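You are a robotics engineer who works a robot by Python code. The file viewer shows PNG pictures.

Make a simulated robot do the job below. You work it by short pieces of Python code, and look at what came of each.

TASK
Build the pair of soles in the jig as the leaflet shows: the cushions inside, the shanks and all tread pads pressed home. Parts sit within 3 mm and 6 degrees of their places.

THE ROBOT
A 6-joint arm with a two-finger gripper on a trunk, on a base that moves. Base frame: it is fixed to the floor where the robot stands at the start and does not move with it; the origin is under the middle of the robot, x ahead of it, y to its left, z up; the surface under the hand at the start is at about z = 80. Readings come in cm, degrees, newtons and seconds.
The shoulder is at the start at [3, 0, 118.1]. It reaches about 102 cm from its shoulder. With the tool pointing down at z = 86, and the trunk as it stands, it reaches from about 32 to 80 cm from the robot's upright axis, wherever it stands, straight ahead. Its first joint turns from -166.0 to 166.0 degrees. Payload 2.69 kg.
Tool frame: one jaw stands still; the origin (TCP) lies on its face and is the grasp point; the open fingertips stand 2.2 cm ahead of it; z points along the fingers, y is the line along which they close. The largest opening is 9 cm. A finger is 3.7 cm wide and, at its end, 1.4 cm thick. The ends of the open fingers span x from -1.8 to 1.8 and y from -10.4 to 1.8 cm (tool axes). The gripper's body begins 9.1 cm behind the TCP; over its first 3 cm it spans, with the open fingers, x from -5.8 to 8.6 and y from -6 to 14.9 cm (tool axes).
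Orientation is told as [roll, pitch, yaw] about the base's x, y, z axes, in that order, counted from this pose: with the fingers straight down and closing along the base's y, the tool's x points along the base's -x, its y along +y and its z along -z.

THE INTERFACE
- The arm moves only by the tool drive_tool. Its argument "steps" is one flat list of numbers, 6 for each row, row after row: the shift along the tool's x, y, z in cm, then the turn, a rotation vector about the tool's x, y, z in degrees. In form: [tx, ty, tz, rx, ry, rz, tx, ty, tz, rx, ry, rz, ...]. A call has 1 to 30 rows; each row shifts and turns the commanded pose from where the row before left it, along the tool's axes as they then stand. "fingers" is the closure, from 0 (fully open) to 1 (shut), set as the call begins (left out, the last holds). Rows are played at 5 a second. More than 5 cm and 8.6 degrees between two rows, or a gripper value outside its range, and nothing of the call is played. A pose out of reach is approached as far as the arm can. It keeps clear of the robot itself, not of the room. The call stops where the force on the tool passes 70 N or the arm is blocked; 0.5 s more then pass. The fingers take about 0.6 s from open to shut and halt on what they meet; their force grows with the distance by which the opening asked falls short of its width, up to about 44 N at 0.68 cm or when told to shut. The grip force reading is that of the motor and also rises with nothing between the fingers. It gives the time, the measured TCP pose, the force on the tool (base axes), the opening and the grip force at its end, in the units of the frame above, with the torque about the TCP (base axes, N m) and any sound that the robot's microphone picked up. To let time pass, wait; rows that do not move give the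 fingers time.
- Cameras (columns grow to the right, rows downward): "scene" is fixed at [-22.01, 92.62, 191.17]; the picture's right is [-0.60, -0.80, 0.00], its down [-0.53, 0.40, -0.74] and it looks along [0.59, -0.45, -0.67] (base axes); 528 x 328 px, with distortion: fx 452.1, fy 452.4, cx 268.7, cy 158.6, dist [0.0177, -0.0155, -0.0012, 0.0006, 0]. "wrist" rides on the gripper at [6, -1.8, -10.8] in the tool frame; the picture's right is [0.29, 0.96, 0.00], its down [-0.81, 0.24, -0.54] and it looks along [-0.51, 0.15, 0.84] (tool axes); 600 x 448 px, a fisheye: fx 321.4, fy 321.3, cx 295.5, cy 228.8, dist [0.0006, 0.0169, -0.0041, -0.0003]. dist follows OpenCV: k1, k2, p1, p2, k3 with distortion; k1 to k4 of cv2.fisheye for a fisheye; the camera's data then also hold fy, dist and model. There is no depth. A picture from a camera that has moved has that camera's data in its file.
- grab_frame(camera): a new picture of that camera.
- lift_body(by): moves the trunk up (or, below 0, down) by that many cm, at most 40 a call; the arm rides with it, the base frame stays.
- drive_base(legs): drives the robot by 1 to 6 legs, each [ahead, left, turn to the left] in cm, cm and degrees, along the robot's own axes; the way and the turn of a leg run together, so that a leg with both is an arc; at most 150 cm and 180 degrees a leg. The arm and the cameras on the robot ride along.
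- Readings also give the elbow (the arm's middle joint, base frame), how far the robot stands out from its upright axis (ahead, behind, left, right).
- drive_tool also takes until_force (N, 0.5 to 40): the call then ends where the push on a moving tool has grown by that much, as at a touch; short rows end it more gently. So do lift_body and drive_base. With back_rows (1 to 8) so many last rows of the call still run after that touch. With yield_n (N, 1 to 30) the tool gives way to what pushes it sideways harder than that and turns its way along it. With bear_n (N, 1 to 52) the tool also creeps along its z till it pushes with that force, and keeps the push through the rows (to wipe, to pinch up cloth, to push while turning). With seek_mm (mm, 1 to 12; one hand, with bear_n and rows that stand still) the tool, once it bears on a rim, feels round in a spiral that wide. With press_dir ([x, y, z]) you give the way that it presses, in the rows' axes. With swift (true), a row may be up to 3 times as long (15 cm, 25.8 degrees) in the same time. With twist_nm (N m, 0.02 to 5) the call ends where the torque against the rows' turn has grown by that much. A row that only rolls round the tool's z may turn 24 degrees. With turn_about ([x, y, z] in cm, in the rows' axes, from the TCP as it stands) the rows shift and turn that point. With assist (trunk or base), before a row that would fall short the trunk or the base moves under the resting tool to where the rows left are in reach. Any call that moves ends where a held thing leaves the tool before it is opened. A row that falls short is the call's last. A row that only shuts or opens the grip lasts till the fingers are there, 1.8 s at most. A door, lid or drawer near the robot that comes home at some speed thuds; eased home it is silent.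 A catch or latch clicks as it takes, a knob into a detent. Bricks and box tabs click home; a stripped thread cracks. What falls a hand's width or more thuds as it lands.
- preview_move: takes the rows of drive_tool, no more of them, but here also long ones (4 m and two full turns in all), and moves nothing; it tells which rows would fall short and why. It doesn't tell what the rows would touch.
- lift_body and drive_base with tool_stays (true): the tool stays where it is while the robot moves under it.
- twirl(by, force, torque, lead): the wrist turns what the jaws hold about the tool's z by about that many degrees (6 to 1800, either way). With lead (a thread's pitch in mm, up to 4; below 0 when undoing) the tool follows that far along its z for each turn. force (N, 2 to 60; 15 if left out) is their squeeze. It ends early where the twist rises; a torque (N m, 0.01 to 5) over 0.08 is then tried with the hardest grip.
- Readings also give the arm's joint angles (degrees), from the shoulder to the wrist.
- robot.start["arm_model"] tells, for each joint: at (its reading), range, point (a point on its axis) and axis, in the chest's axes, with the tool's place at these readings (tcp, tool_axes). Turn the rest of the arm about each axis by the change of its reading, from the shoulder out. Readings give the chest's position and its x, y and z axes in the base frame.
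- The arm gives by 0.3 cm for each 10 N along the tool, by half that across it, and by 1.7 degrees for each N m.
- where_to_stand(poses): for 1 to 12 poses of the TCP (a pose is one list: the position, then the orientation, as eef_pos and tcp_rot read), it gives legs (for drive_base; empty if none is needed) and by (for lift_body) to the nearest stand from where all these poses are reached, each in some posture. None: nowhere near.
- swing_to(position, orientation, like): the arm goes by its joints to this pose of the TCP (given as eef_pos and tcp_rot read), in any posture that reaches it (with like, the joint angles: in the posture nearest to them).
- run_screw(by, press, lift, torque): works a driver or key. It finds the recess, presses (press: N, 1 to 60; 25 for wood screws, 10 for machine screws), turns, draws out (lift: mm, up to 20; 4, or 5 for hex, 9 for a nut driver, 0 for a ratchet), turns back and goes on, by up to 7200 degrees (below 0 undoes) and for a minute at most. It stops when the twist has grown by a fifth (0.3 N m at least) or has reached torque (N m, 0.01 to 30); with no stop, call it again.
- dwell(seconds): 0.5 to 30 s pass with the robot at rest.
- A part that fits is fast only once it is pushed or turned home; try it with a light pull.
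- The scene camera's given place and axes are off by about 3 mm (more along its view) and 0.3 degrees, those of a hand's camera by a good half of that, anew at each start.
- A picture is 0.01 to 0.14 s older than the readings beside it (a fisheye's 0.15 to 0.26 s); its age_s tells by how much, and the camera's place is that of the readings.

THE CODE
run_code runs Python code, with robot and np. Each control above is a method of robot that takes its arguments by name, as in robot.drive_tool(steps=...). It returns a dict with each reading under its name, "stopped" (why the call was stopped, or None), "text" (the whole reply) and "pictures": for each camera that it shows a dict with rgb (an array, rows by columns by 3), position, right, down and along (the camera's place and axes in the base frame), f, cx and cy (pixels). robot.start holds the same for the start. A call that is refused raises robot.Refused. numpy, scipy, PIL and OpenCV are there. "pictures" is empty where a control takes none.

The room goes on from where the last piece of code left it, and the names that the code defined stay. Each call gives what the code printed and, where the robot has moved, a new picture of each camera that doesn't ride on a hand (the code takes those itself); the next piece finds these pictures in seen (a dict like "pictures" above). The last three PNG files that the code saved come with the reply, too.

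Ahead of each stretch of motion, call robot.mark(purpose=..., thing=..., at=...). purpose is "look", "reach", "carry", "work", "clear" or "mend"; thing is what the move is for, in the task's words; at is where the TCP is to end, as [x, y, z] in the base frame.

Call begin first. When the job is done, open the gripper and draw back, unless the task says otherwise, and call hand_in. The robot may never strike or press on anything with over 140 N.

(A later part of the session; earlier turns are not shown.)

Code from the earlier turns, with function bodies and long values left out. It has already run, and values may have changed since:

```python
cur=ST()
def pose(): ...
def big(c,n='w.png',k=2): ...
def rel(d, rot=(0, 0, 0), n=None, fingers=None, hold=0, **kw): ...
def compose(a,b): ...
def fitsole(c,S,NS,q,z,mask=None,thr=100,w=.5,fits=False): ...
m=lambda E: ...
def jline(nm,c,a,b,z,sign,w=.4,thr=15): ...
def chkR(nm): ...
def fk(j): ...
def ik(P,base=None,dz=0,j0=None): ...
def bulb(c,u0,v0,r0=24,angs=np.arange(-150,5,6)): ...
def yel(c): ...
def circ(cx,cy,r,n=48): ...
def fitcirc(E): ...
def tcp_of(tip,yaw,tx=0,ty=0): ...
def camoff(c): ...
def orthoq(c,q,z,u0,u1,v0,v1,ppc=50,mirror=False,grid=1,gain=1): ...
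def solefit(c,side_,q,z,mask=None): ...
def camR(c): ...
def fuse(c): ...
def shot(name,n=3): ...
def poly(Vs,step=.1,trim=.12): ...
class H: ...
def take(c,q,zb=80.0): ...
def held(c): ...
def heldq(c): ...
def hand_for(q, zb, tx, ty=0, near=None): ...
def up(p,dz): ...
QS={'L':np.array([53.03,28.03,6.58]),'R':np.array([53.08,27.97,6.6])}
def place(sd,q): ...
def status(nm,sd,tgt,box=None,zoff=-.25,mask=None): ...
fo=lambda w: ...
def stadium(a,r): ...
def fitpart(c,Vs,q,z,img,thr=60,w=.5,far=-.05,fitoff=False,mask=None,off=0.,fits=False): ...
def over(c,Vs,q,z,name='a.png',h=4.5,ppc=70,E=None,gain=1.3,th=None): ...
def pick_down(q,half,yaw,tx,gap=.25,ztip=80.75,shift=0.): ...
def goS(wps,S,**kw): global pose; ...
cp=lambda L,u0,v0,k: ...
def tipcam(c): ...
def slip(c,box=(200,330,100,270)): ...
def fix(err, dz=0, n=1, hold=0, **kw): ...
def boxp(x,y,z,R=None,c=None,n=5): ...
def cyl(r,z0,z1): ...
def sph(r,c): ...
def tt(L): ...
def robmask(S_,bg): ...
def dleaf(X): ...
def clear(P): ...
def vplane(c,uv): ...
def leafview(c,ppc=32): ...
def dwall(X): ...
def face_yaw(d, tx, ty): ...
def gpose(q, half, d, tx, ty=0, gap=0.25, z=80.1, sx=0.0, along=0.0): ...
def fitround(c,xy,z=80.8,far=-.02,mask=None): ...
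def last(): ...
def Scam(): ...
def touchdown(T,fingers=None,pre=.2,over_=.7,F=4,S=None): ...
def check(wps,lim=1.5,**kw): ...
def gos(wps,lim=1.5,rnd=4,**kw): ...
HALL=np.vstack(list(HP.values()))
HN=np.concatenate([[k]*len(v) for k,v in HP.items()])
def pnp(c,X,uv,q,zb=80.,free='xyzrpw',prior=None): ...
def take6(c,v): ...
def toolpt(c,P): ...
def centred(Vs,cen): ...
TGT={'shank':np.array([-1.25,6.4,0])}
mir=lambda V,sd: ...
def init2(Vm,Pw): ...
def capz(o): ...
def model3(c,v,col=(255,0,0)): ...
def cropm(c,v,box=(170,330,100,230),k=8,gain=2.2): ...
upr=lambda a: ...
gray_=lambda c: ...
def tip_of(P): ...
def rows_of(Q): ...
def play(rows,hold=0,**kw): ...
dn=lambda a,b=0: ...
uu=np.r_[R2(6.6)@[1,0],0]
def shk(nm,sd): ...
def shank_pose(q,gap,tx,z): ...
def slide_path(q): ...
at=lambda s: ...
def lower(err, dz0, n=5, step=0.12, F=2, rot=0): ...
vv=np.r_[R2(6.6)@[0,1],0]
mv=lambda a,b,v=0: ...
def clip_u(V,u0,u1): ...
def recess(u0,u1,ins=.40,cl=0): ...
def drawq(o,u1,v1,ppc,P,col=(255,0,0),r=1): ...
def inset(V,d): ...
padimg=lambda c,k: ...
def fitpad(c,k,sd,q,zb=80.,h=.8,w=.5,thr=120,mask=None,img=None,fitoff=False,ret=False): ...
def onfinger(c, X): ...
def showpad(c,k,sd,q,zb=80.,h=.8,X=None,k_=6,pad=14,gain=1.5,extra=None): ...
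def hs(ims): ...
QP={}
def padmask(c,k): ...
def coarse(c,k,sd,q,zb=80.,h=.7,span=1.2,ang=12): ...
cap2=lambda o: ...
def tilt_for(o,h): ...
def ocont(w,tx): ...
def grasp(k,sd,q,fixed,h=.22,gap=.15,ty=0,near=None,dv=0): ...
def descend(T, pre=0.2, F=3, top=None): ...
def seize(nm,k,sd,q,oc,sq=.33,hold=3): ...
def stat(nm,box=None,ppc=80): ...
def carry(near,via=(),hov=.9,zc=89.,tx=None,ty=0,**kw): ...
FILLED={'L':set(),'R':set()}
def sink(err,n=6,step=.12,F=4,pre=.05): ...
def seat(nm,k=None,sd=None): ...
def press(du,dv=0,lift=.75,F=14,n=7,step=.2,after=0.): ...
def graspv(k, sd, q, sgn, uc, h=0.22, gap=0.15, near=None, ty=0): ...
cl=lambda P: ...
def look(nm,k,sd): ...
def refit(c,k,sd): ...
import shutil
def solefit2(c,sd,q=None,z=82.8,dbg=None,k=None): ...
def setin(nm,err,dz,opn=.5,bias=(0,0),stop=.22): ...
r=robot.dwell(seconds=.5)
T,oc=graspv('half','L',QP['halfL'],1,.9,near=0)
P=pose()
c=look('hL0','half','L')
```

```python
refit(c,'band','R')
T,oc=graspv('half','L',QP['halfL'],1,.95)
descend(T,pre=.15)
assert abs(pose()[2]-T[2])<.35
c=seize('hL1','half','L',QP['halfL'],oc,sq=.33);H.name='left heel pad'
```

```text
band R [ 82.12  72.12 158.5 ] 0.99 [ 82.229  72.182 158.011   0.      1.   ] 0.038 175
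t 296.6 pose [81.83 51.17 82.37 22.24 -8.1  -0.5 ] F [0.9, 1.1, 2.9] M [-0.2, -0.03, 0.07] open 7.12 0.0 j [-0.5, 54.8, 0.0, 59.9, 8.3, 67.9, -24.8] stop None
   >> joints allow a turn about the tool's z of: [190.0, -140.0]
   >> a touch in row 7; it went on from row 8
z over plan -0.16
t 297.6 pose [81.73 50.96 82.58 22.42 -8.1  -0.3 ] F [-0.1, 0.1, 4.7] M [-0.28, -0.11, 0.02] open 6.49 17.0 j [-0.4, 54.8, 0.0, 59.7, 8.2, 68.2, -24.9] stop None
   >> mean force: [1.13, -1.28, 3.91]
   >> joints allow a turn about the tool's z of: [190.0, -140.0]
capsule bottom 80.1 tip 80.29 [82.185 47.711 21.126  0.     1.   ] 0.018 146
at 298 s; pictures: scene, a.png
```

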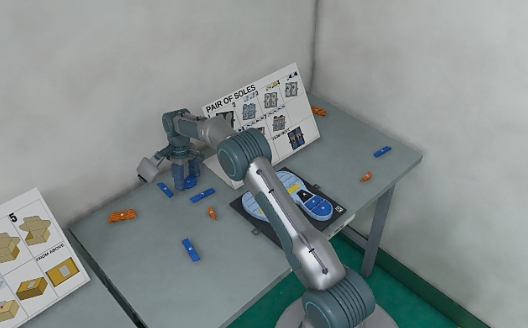

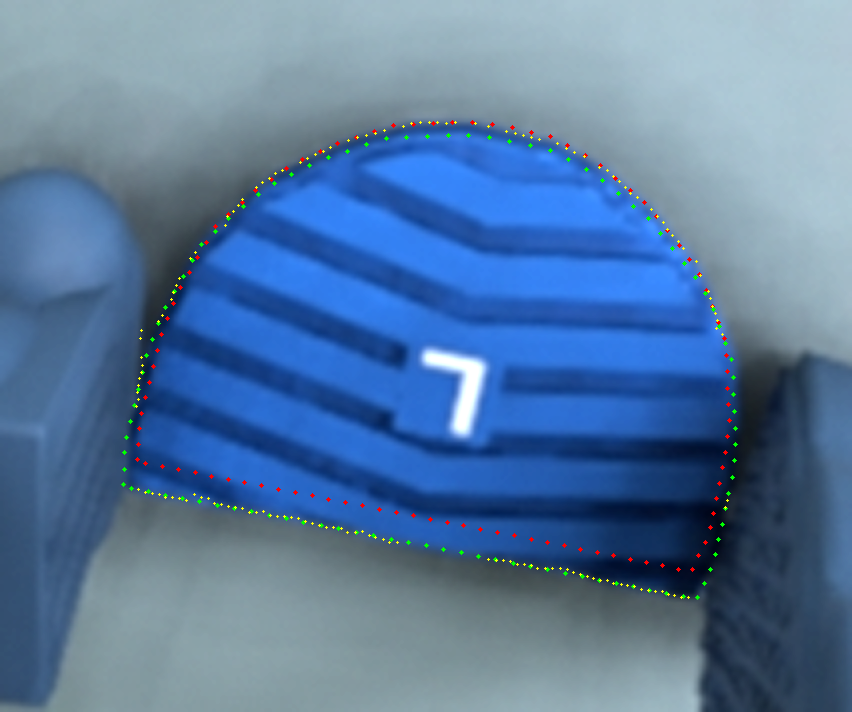

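```python
P=pose();T=hand_for(compose(QS['L'],TGT['half']),82.8,P[4],0,near=0);print(np.round(T,2))
robot.mark(purpose='carry',thing=H.name,at=list(map(float,T[:3])))
gos([up(P,1.5),[76,52,87.5,19,P[4],0],up(T,3.8)+[4,1.5,0,1,0,0],up(T,.9)],hold=2)
c,qs,zs,err,dz=stat('hL2')
```

```text
[42.53 36.15 85.3   8.06 -8.1   0.  ]
rows 12 leaf 3.7 motor wall 5.0 wrist ikerr 0 jmin [ -0.9   7.7  58.8   8.2  40.7 -40.7] jmax [ 24.5  55.4 136.4  10.6  68.8 -22.1]
t 301.0 pose [42.59 36.35 85.94  7.69 -8.6   0.1 ] F [-0.3, 0.0, 0.3] M [-0.01, -0.03, 0.02] open 6.49 15.9 j [24.2, 8.1, 0.0, 136.6, 11.2, 40.4, -40.5] stop None
   >> mean force: [-0.31, -0.16, -0.32]
   >> joints allow a turn about the tool's z of: [210.0, -130.0]
sole [53.128 27.804  7.031] 82.86 0.024 (365, 421, [-0.0, -0.1]) | err [-0.127  0.38  -0.598] bottom over rim 0.56 tilt [-0.4  0.4]
at 301 s; pictures: scene, a.png
```

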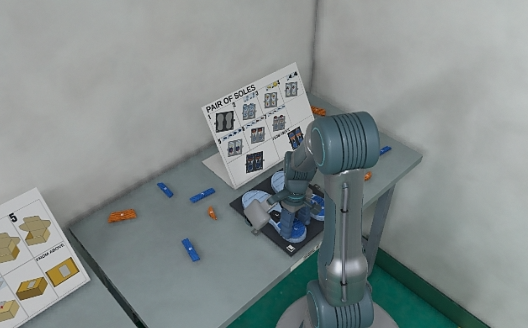

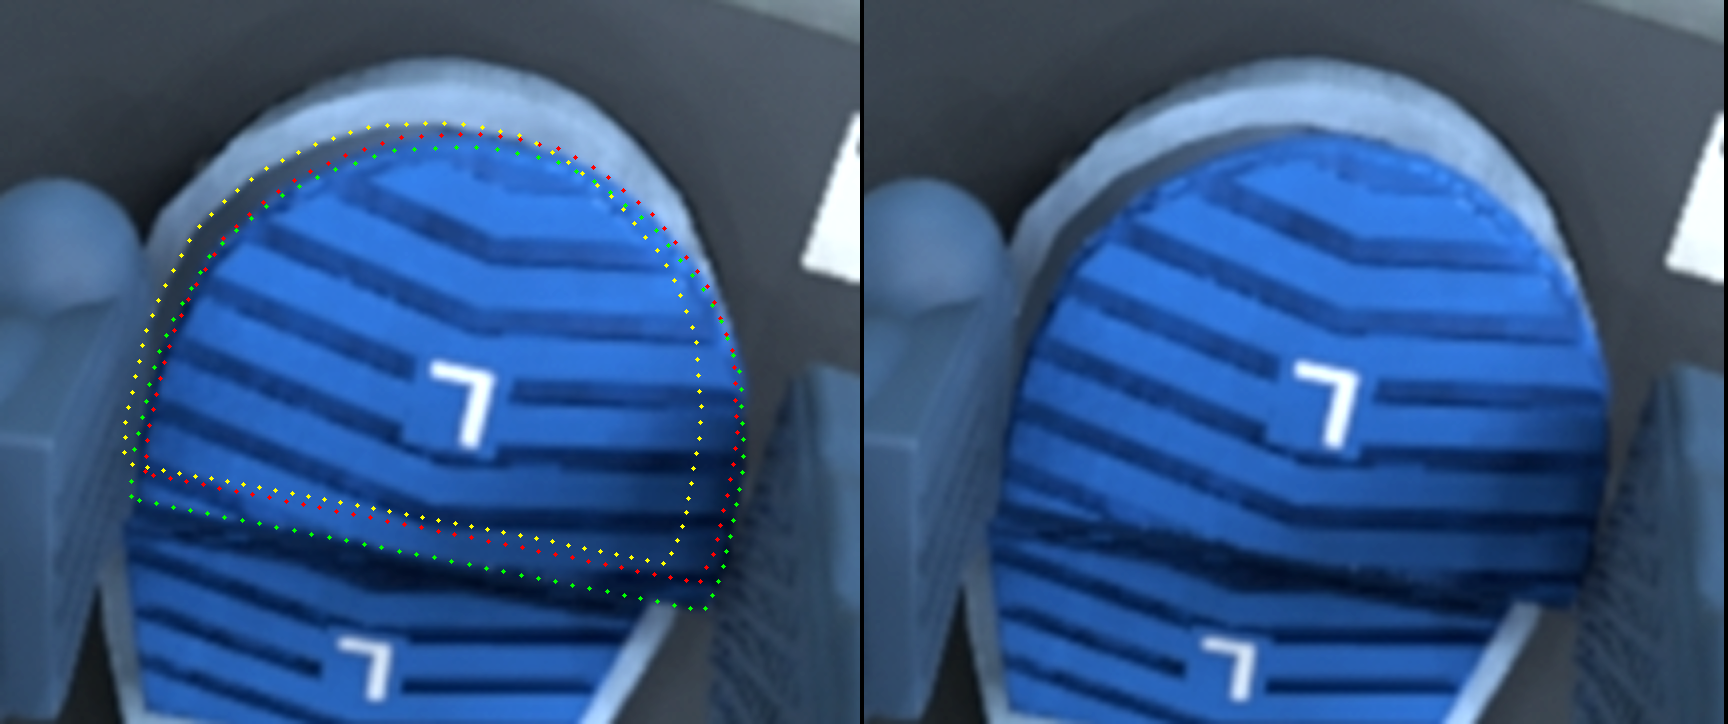

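```python
o=setin('hL',err,dz,stop=.25)
```

```text
t 301.9 pose [42.75 36.24 85.45  8.21 -8.3  -0.2 ] F [-0.5, 0.1, -1.2] M [0.01, 0.03, -0.01] open 6.49 16.9 j [24.4, 8.7, 0.0, 136.5, 11.2, 39.5, -41.3] stop None
   >> mean force: [0.06, -0.28, -0.12]
   >> joints allow a turn about the tool's z of: [210.0, -130.0]
sole [53.14  27.861  7.078] 82.77 0.025 (356, 422, [-0.0, -0.0]) | err [ 0.042  0.095 -0.163] bottom over rim 0.18 tilt [-0.1  0.1]
t 303.5 pose [42.67 35.99 85.22  8.12 -8.1  -0.3 ] F [-0.2, 0.8, 1.1] M [-0.04, -0.03, 0.02] open 6.49 16.5 j [24.6, 8.9, 0.0, 136.7, 11.2, 39.1, -41.5] stop None
   >> joints allow a turn about the tool's z of: [210.0, -130.0]
   >> a touch in row 3; it went on from row 9
sole [53.07  27.757  7.137] 82.76 0.025 (330, 388, [-0.0, 0.0]) | err [ 0.005 -0.016 -0.168] bottom over rim 0.02 tilt [-0.1  0.1]
t 304.7 pose [42.68 36.   85.21  8.71 -8.3  -0.1 ] F [0.7, 0.1, 0.9] M [-0.04, 0.01, 0.0] open 7.02 0.1 j [24.5, 9.0, 0.0, 136.6, 11.1, 39.3, -41.9] stop None
   >> mean force: [0.17, 0.08, 0.01]
   >> joints allow a turn about the tool's z of: [210.0, -130.0]
sole [53.085 27.776  7.072] 82.77 0.024 (353, 422, [-0.1, -0.0]) pad err (if seated) [-0.02 -0.03 -0.52] 0.026 135
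tip [-9.14559645  9.75093145] 0.19 cap [-8.91507288  1.44465537] 0.11
at 305 s; pictures: scene, b.png, a.png
```

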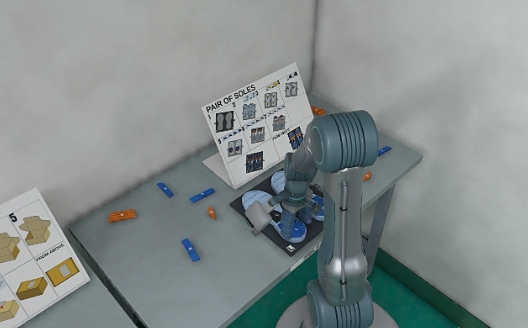

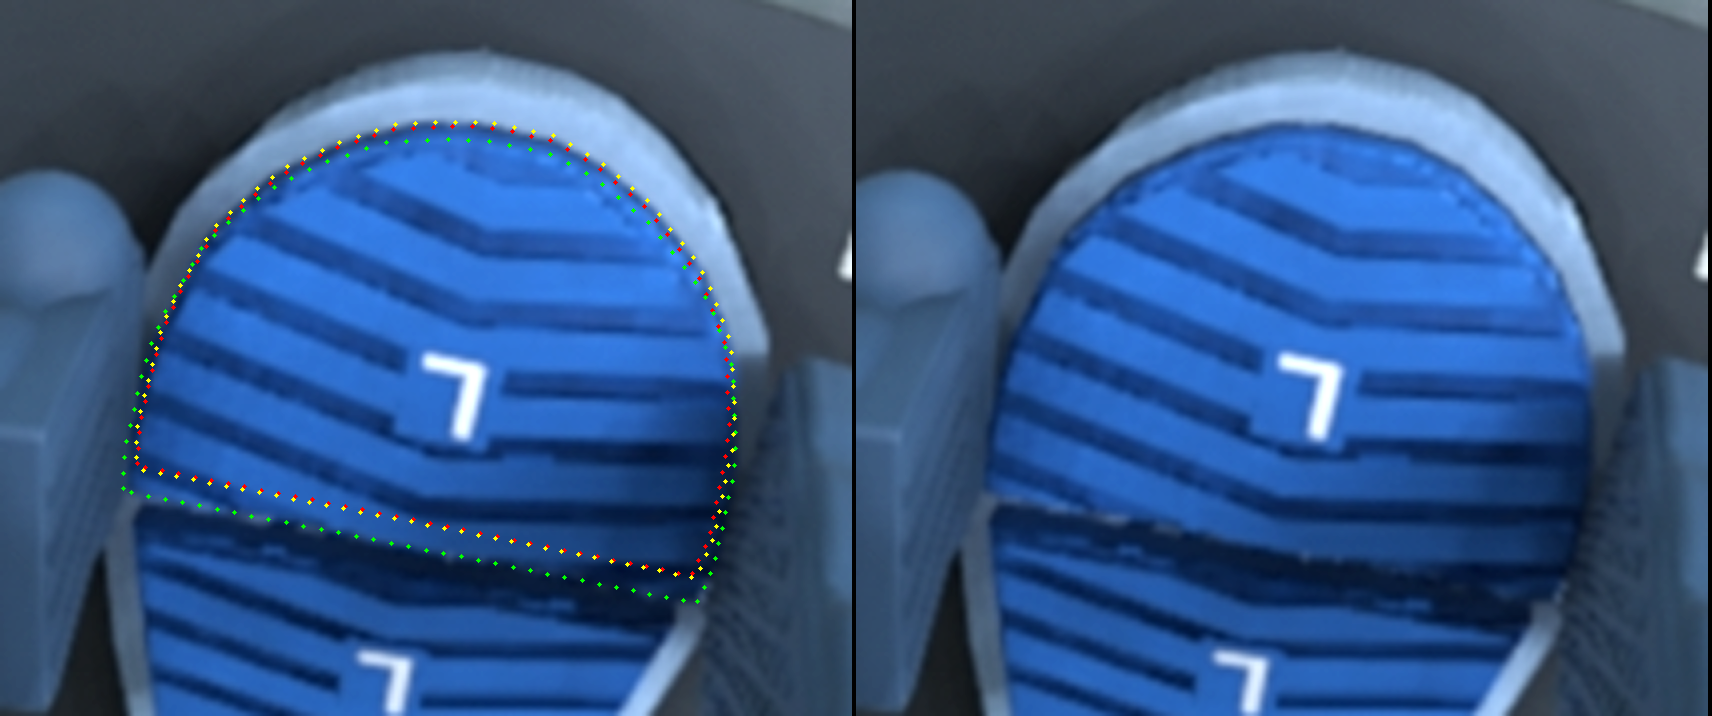

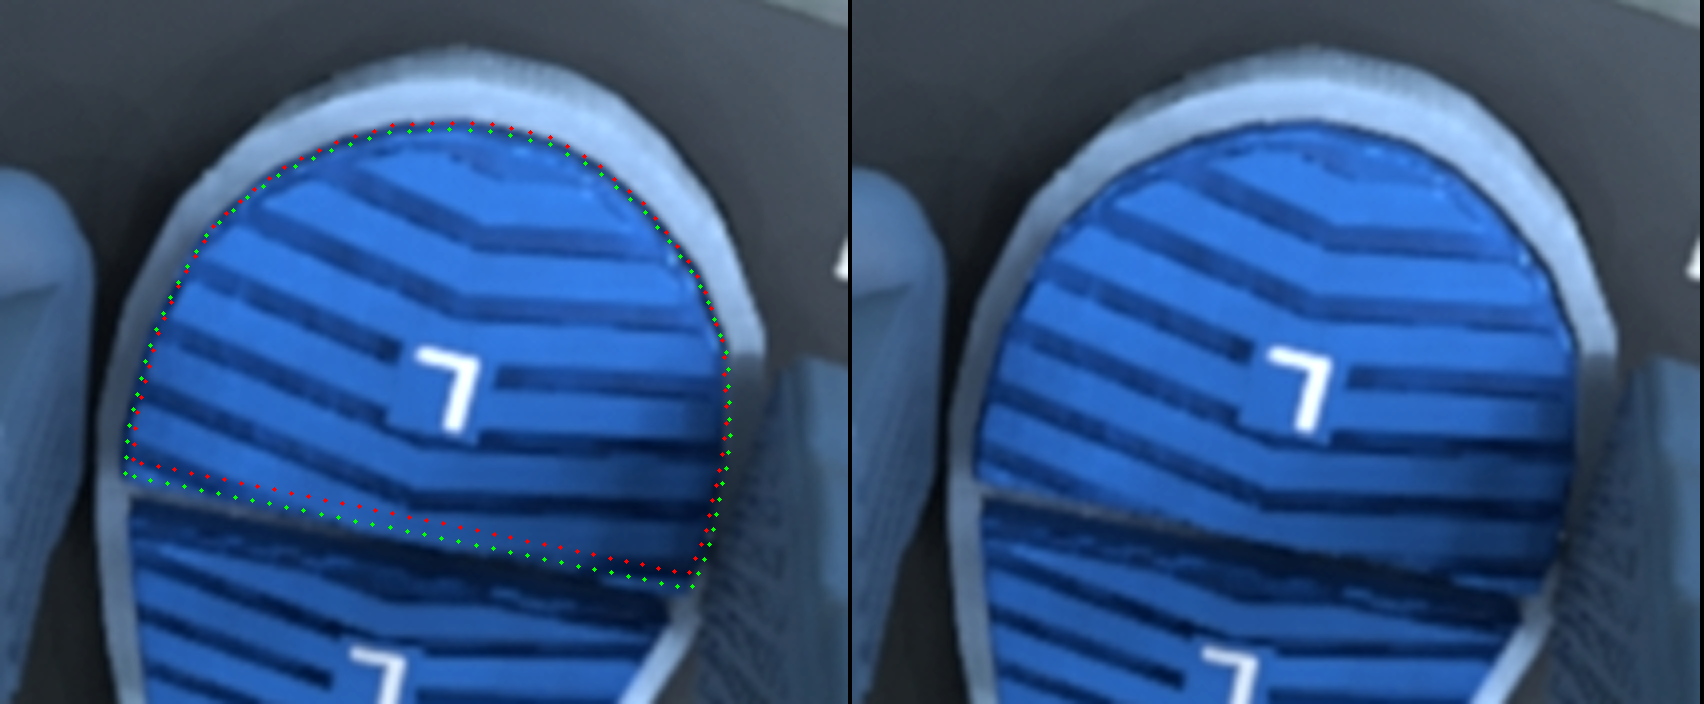

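```python
robot.mark(purpose='work',thing=H.name,at=[42.5,32.5,85.6])
r=press(-.6,-3.45,lift=.9)
assert 'snap' in r['text']
FILLED['L'].add('half')
r=robot.dwell(seconds=.5);cur.r=r
c,qs,zs,err=seat('hL6')
for ty in (0,-5,5):
    T,oc=grasp('band','R',QP['bandR'],'front',near=60,ty=ty);print(ty,np.round(T,1),cl(T),ik(T))
for sg,near in ((1,157),(-1,-23)):
    T,oc=graspv('band','R',QP['bandR'],sg,.9,near=near);print(sg,np.round(T,1),cl(T),ik(T))
for n in np.unique(HN): print(n,np.round(HALL[HN==n].min(0),1),np.round(HALL[HN==n].max(0),1))
```

```text
t 308.2 pose [42.5  32.51 85.57  8.71 -8.3  -0.2 ] F [0.1, -1.3, 2.5] M [0.0, -0.02, -0.01] open 7.02 0.0 j [29.9, 10.1, 0.0, 134.3, 10.0, 41.0, -46.2] stop stopped in row 11: the force on the tool changed by as much as was asked; the commanded pose now lies on the row's line, as far along as the tool got
   >> joints allow a turn about the tool's z of: [220.0, -120.0]
   >> heard: snap
   >> stopped in row 11: the force on the tool changed by as much as was asked; the commanded pose now lies on the row's line, as far along as the tool got
sole [53.124 27.938  7.21 ] 82.78 0.025 (249, 305, [-0.1, -0.1]) pad err (if seated) [-0.01 -0.03 -0.36] 0.024 135
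tip [-9.87063913  6.20707501] 0.53 cap [-9.64577156 -2.10013386] 0.44
0 [80.4 72.8 82.5 68.  -7.4  0. ] (24.7, 'cam', 1.2, 'motor') (array([-18.7,  66.7,  36.2,   4.9,  82.8, -49.9]), 0.0)
-5 [80.4 72.7 82.5 68.  -7.4 -5. ] (23.5, 'cam', 1.9, 'motor') (array([-17.4,  62.6,  44.8,   8.9,  75.4, -52.8]), 0.0)
5 [80.5 73.  82.5 68.  -7.4  5. ] (26.0, 'cam', 0.5, 'motor') (array([-19.9,  73.7,  22.1,   1.3,  93.2, -47.8]), 0.0)
1 [ 79.6  68.6  82.5 158.  -11.9   0. ] (18.4, 'lamp', 0.7, 'cam') (array([ -20.2,   63.3,   43.7,   -8.9,   81.3, -135.6]), 0.0)
-1 [ 82.8  76.5  82.5 -22.  -11.9   0. ] (27.9, 'wrist', -3.6, 'lamp') (array([-19.4,  61.2,  48. ,  10. ,  63.2,  37.8]), 0.0)
arm [ -1.4   3.  -18.5] [  1.2  11.  -15.5]
box [ -5.5  -1.3 -13. ] [-2.   2.  -9.1]
cam [  5.   -3.6 -14.5] [  8.6   0.2 -10.3]
fix [-1.8  0.  -9. ] [1.8 2.1 1.9]
flange [ -4.  -4. -20.] [  4.   4. -10.]
lamp [ -6.5   8.3 -17.5] [ 2.5 17.2 -8.5]
motor [ -2.5  -6.8 -15.5] [ 2.5  0.  -7.5]
mov [-2.1 -6.  -8. ] [ 2.1 -3.   1.5]
wrist [ -5.5  -5.3 -29.3] [  5.5   5.6 -18.3]
at 309 s; pictures: scene, a.png
```

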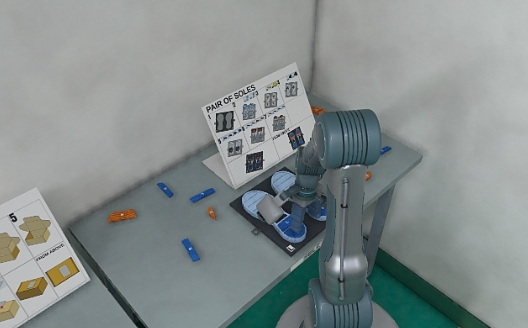

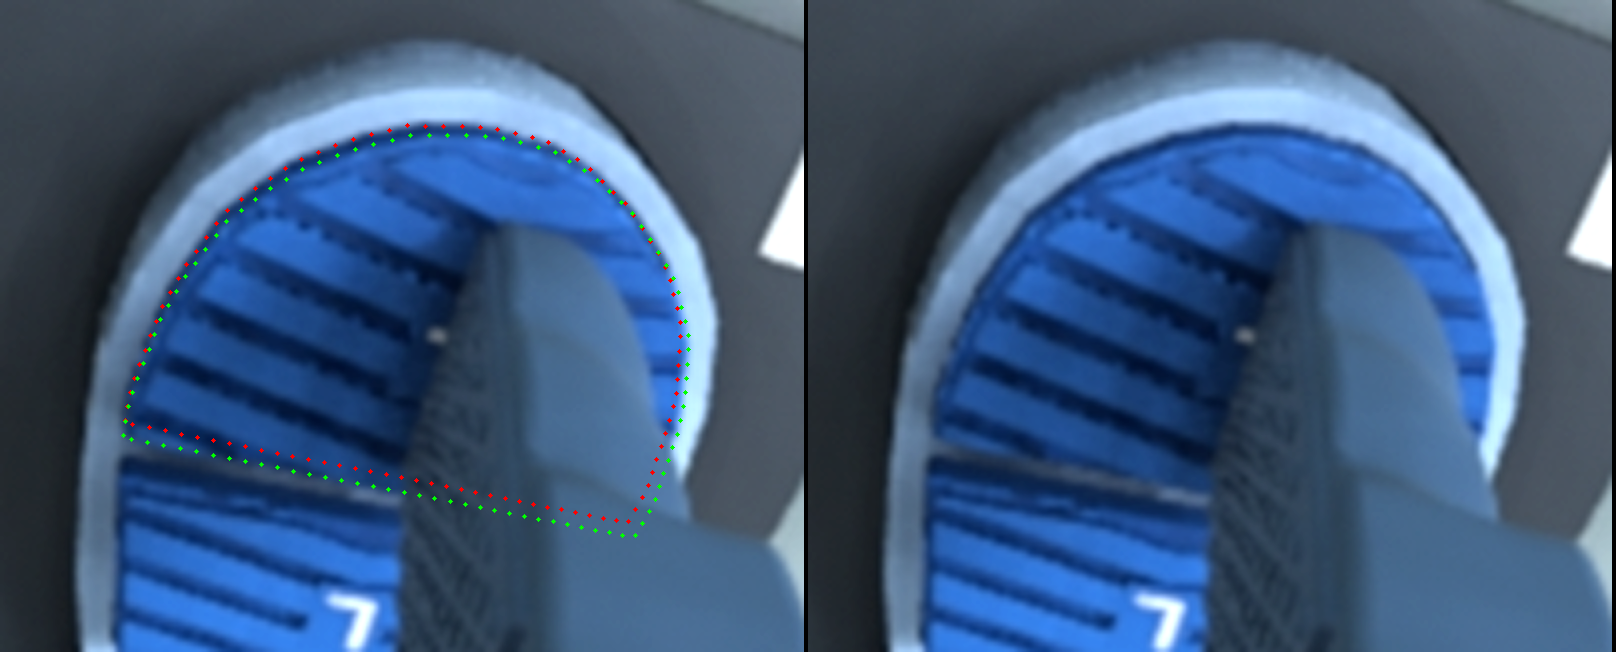

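```python
T,oc=grasp('band','R',QP['bandR'],'front',near=60,h=.14,dv=1.8);print(np.round(T,1),cl(T),ik(T))
robot.mark(purpose='reach',thing='right orange band pad',at=list(map(float,T[:3])))
P=pose()
gos([up(P,3.5),[50,44,90,22,-7.5,0],up(T,5)+[-5,-4,0,-6,0,0],up(T,2.0)+[-.3,0,0,0,0,0]],fingers=fo(oc+.6),hold=2,rnd=5)
c=look('bR0','band','R');big(c,'b.png')
```

```text
[79.7 71.2 82.5 68.  -6.4  0. ] (23.1, 'cam', 2.3, 'motor') (array([-17.9,  62.4,  45.1,   4.2,  77.5, -50.9]), 0.0)
rows 14 leaf 14.4 mov wall 2.6 motor ikerr 0 jmin [-18.    7.2  45.3   4.2  41.  -50.8] jmax [ 29.5  60.7 133.8  10.   78.9 -36.2]
t 312.9 pose [79.68 71.07 84.31 67.69 -6.5   0.1 ] F [0.0, -0.8, 0.9] M [0.02, 0.0, 0.03] open 3.9 0.1 j [-17.8, 59.6, 0.0, 47.0, 4.3, 78.2, -50.7] stop None
   >> mean force: [0.28, 0.06, -0.11]
   >> joints allow a turn about the tool's z of: [220.0, -120.0]
coarse [ 82.31  72.27 158.01] 0.97 fit [ 82.339  72.198 157.84    0.      1.   ] 0.028 191
at 313 s; pictures: scene, a.png, b.png
```

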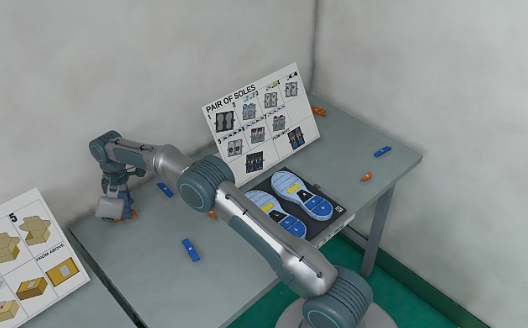

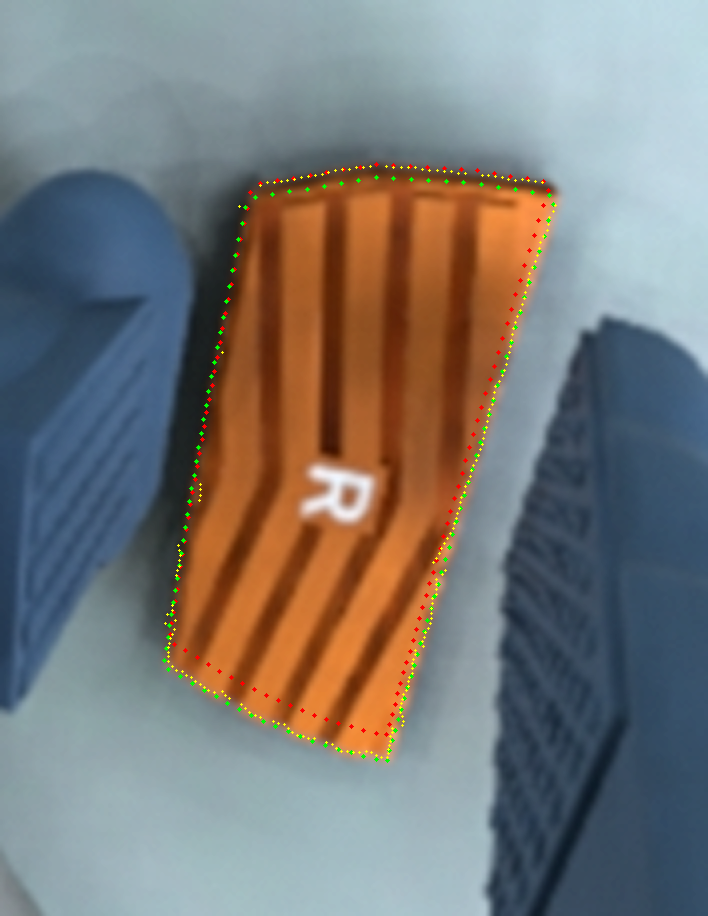

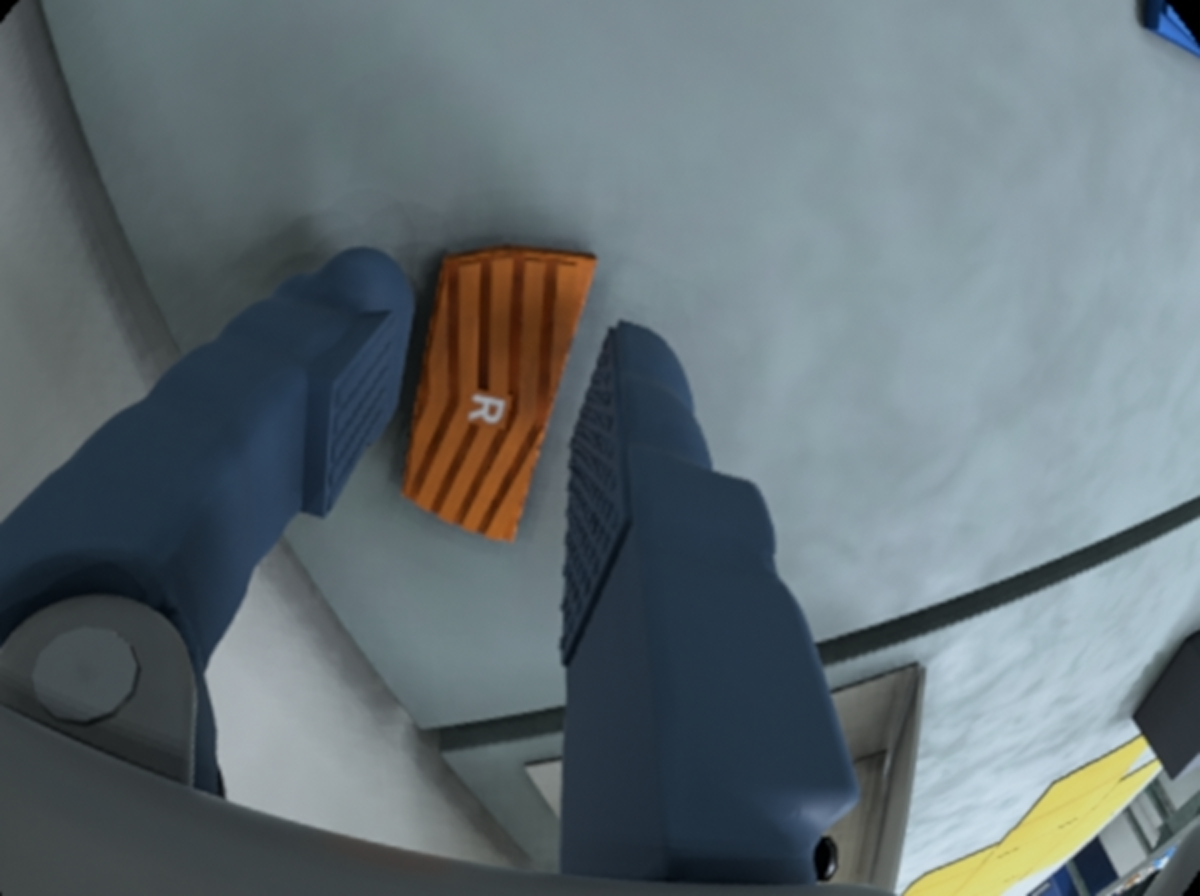

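```python
T,oc=grasp('band','R',QP['bandR'],'front',h=.14,dv=1.8)
descend(T,pre=.15)
assert abs(pose()[2]-T[2])<.35
c=seize('bR1','band','R',QP['bandR'],oc,sq=.3);shutil.copy('a.png','b.png');H.name='right orange band pad'
assert cur.r['grip_force']>8 and cur.r['wrist_force'][2]<7
P=pose();T=hand_for(compose(QS['R'],place('R',TGT['band'])),82.8,P[4],0,near=-83);print(np.round(T,2))
robot.mark(purpose='carry',thing=H.name,at=list(map(float,T[:3])))
gos([up(P,1.5),[74,66,87.5,58,P[4],0],[59,45,89.5,-10,P[4],0],up(T,3.8)+[-1,3,0,12,0,0],up(T,1.05)],hold=2,amax=8.3,rnd=5)
c,qs,zs,err,dz=stat('bR2')
```

```text
t 315.1 pose [79.72 71.16 82.31 67.69 -6.4   0.1 ] F [0.1, -0.9, -0.1] M [0.02, -0.02, -0.02] open 3.9 0.1 j [-17.9, 60.9, 0.0, 47.4, 4.3, 76.4, -50.7] stop stopped in row 8: the force on the tool changed by as much as was asked; the commanded pose now lies on the row's line, as far along as the tool got
   >> joints allow a turn about the tool's z of: [220.0, -120.0]
   >> stopped in row 8: the force on the tool changed by as much as was asked; the commanded pose now lies on the row's line, as far along as the tool got
z over plan -0.15
t 316.3 pose [79.71 71.15 82.29 67.69 -6.4   0.2 ] F [0.1, -0.1, 0.7] M [-0.03, 0.0, -0.01] open 3.27 13.3 j [-17.9, 61.0, 0.0, 47.4, 4.3, 76.5, -50.7] stop None
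   >> mean force: [0.3, 0.16, 0.74]
   >> joints allow a turn about the tool's z of: [220.0, -120.0]
capsule bottom 79.9 tip 80.03 [ 82.145  72.354 157.484   0.      1.   ] 0.026 137
[ 58.31  24.28  85.24 -82.99  -6.4    0.  ]
rows 21 leaf 7.2 lamp wall 2.3 motor ikerr 0 jmin [-17.7  18.4  46.4   4.2  40.3 -50.8] jmax [ 28.   61.7 114.2   8.8  76.8  50.9]
t 321.5 pose [ 58.52  24.12  85.98 -82.61  -6.6    0.2 ] F [-1.0, 0.6, 0.1] M [-0.02, 0.01, 0.04] open 3.27 12.9 j [27.8, 24.6, 0.0, 110.2, 6.1, 39.9, 50.6] stop None
   >> mean force: [0.15, -0.38, -0.27]
   >> joints allow a turn about the tool's z of: [120.0, -220.0]
sole [52.895 27.956  6.532] 82.82 0.015 (164, 204, [-0.1, 0.3]) | err [ 0.18  -0.288  0.477] bottom over rim 0.72 tilt [0. 0.]
at 322 s; pictures: scene, b.png, a.png
```

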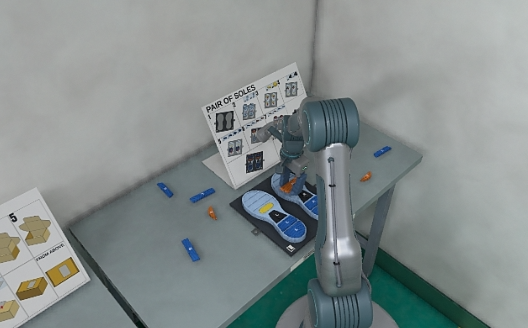

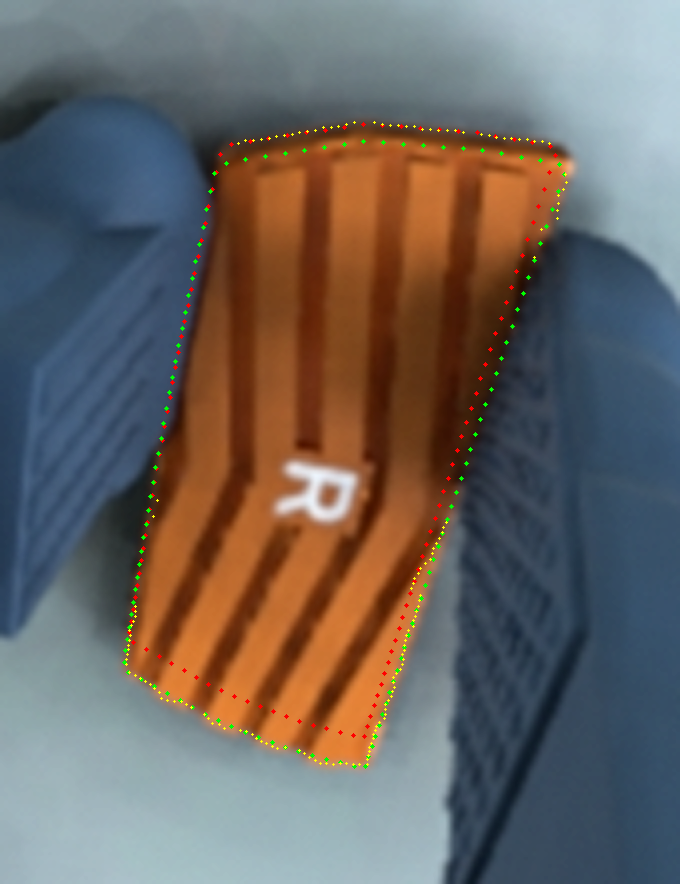

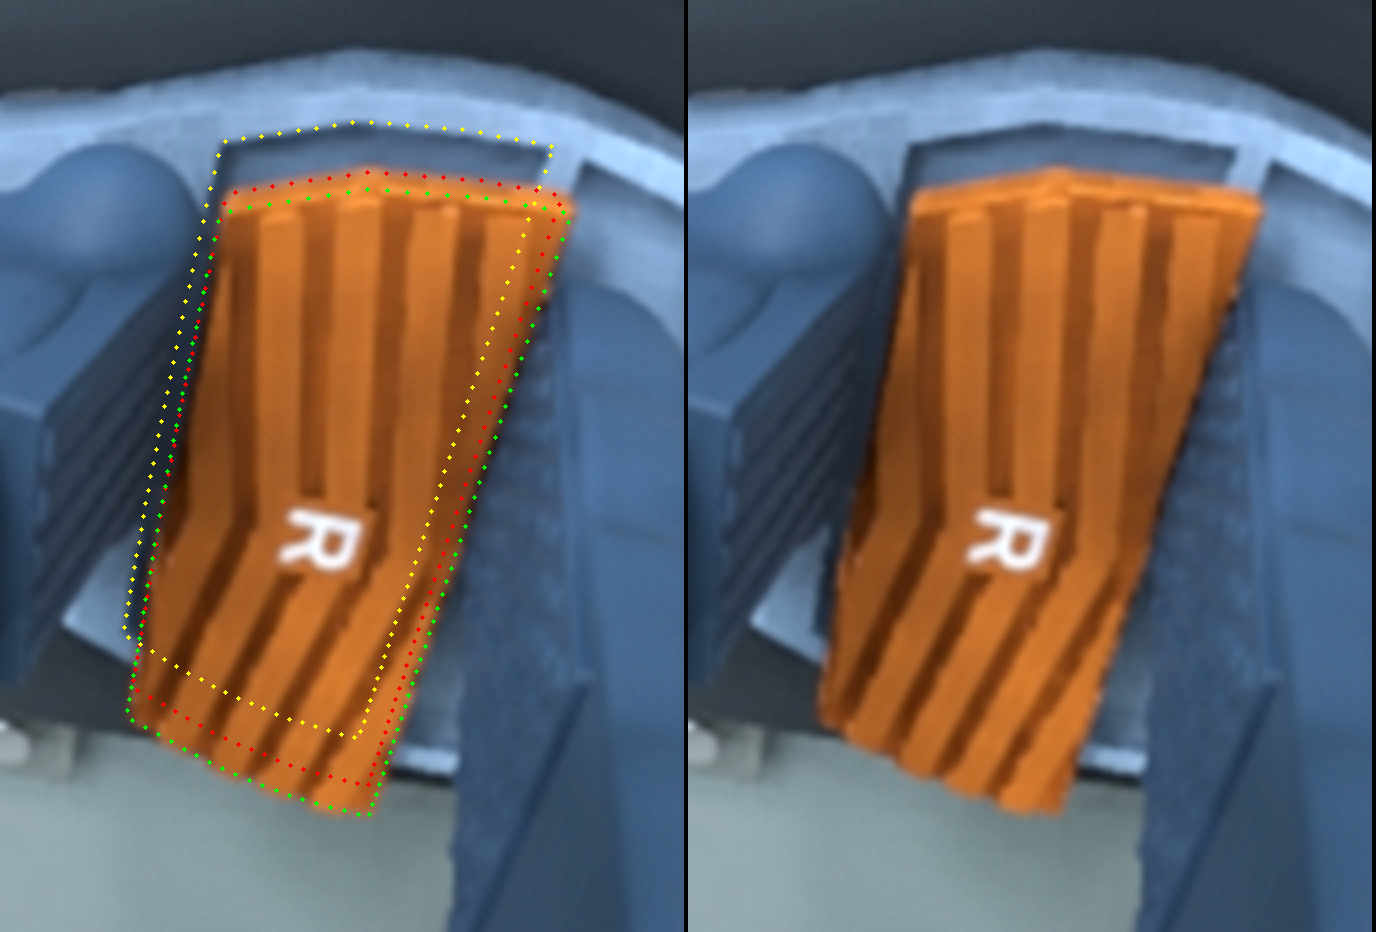

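```python
o=setin('bR',err,dz,stop=.33,bias=(.02,0))
```

```text
t 322.4 pose [ 58.36  24.5   85.63 -83.11  -6.5    0.2 ] F [0.6, -1.2, 0.1] M [0.01, 0.05, 0.01] open 3.27 13.4 j [27.7, 24.6, 0.0, 110.8, 6.1, 39.3, 51.1] stop None
   >> mean force: [0.08, -0.15, -0.78]
   >> joints allow a turn about the tool's z of: [120.0, -220.0]
sole [52.94  27.959  6.651] 82.92 0.014 (133, 173, [-0.1, 0.2]) | err [ 0.03   0.084 -0.012] bottom over rim 0.3 tilt [-0.   0.1]
t 324.5 pose [ 58.48  24.37  85.12 -83.11  -6.4    0.1 ] F [0.9, 0.6, 1.7] M [-0.05, 0.02, 0.09] open 3.27 12.6 j [27.7, 25.2, 0.0, 110.8, 6.1, 38.9, 51.1] stop None
   >> joints allow a turn about the tool's z of: [120.0, -220.0]
   >> a touch in row 6; it went on from row 9
sole [52.874 27.967  6.644] 82.84 0.013 (133, 173, [-0.0, 0.3]) | err [ 0.114 -0.061  0.001] bottom over rim -0.1 tilt [-0.1 -0. ]
t 325.5 pose [ 58.5   24.35  85.12 -83.12  -6.2    0.3 ] F [0.9, 0.0, 1.3] M [-0.01, 0.08, 0.03] open 3.77 0.0 j [27.7, 25.3, 0.0, 110.6, 5.9, 39.2, 51.2] stop None
   >> mean force: [1.0, 0.39, 1.41]
   >> joints allow a turn about the tool's z of: [120.0, -220.0]
sole [52.846 27.934  6.612] 82.84 0.019 (145, 184, [-0.1, 0.3]) pad err (if seated) [-0.01  0.01  0.06] 0.021 233
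tip [ 5.50893383 -4.20131827] 0.04 cap [ 0.54262278 -4.23539843] -0.13
at 326 s; pictures: scene, b.png, a.png
```

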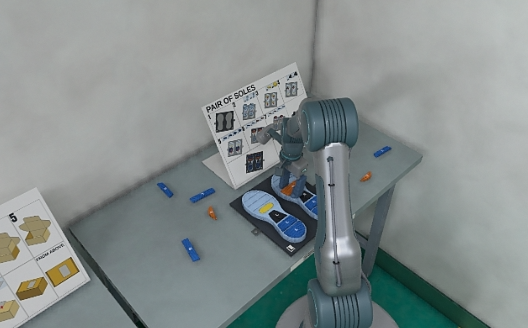

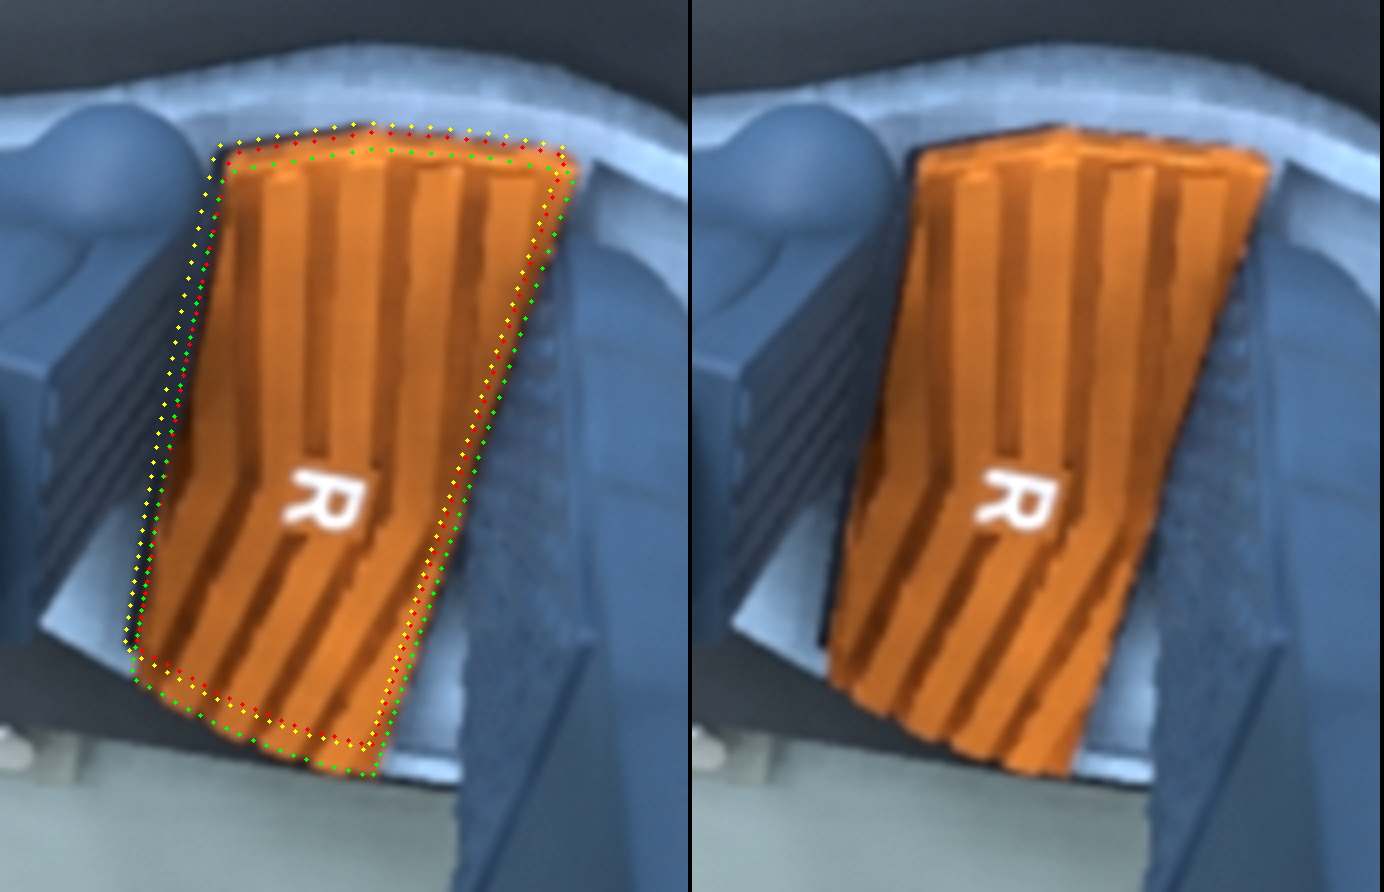

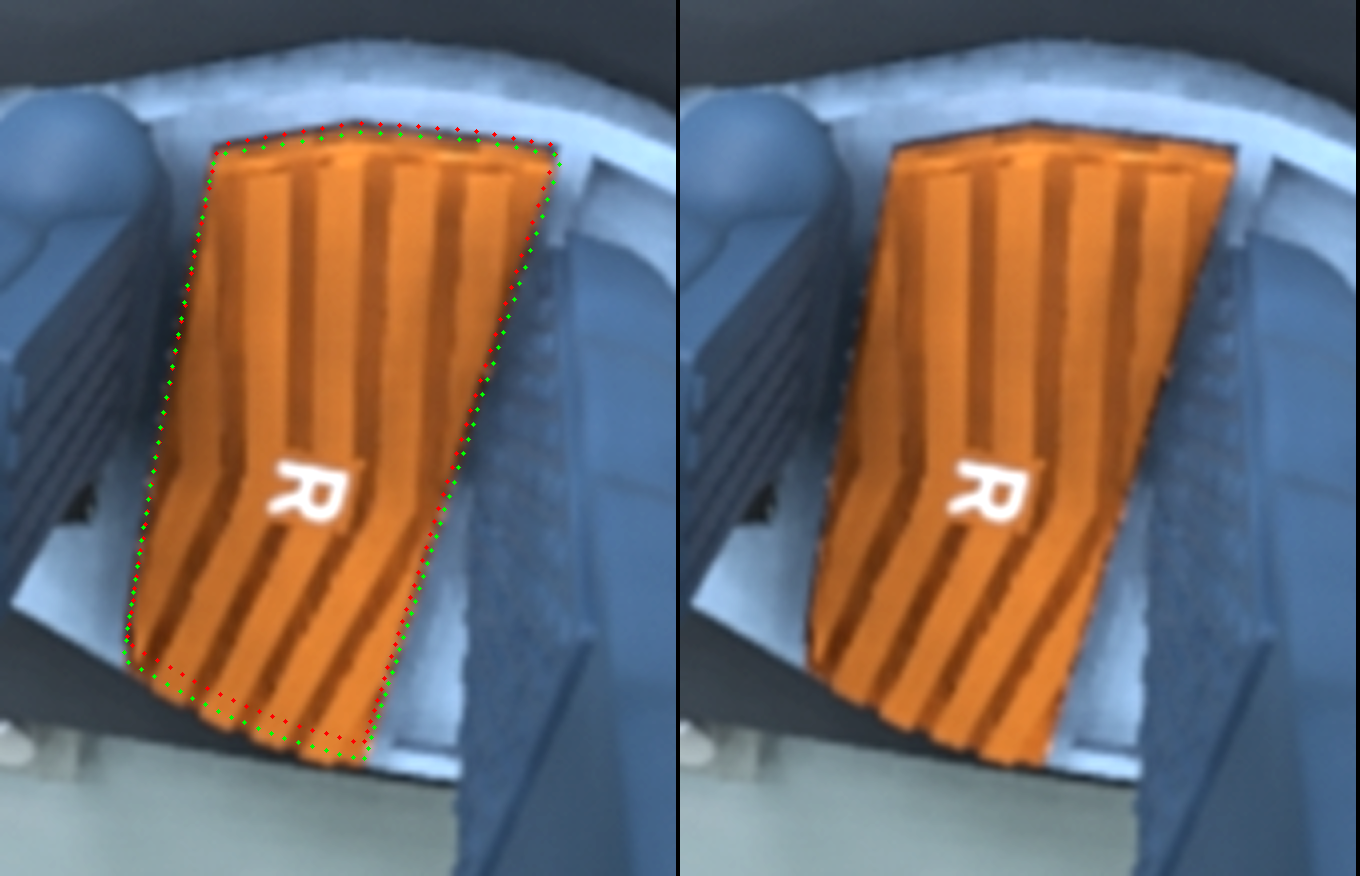

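```python
def press(du,dv=0,lift=.75,F=14,n=7,step=.2,dtx=0.):
    P=pose();T0=tip_of(P);f=lambda a,b:tcp_of(T0+(uu*du+vv*dv)*a+[0,0,b],P[3],P[4]+dtx*min(1,a*1.3+.0),P[5])
    Q=[P,f(0,lift*.6),f(.2,lift),f(.7,lift),f(1,lift-.1)]+[f(1,lift-.1-step*(i+1)) for i in range(n)]
    return play(rows_of(Q),until_force=F)
robot.mark(purpose='work',thing=H.name,at=[56.9,22.2,85.6])
r=press(-2.0,-1.9,lift=.9,dtx=4)
snap='snap' in r['text']
r=robot.dwell(seconds=.5);cur.r=r
c,qs,zs,err=seat('bR6')
```

```text
t 328.7 pose [ 56.73  22.05  85.51 -83.11  -3.     0.2 ] F [1.1, -0.1, 3.1] M [-0.02, 0.03, -0.02] open 3.77 0.2 j [29.8, 25.5, 0.0, 109.0, 2.9, 43.0, 51.5] stop stopped in row 11: the force on the tool changed by as much as was asked; the commanded pose now lies on the row's line, as far along as the tool got
   >> joints allow a turn about the tool's z of: [120.0, -220.0]
   >> heard: snap
   >> stopped in row 11: the force on the tool changed by as much as was asked; the commanded pose now lies on the row's line, as far along as the tool got
sole [52.693 27.89   6.618] 82.92 0.021 (349, 368, [-0.3, 0.6]) pad err (if seated) [-0.05  0.03 -0.2 ] 0.016 186
tip [ 3.58065229 -6.13882288] 0.47 cap [-1.32434858 -6.1712411 ] 0.62
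at 329 s; pictures: scene, a.png
```

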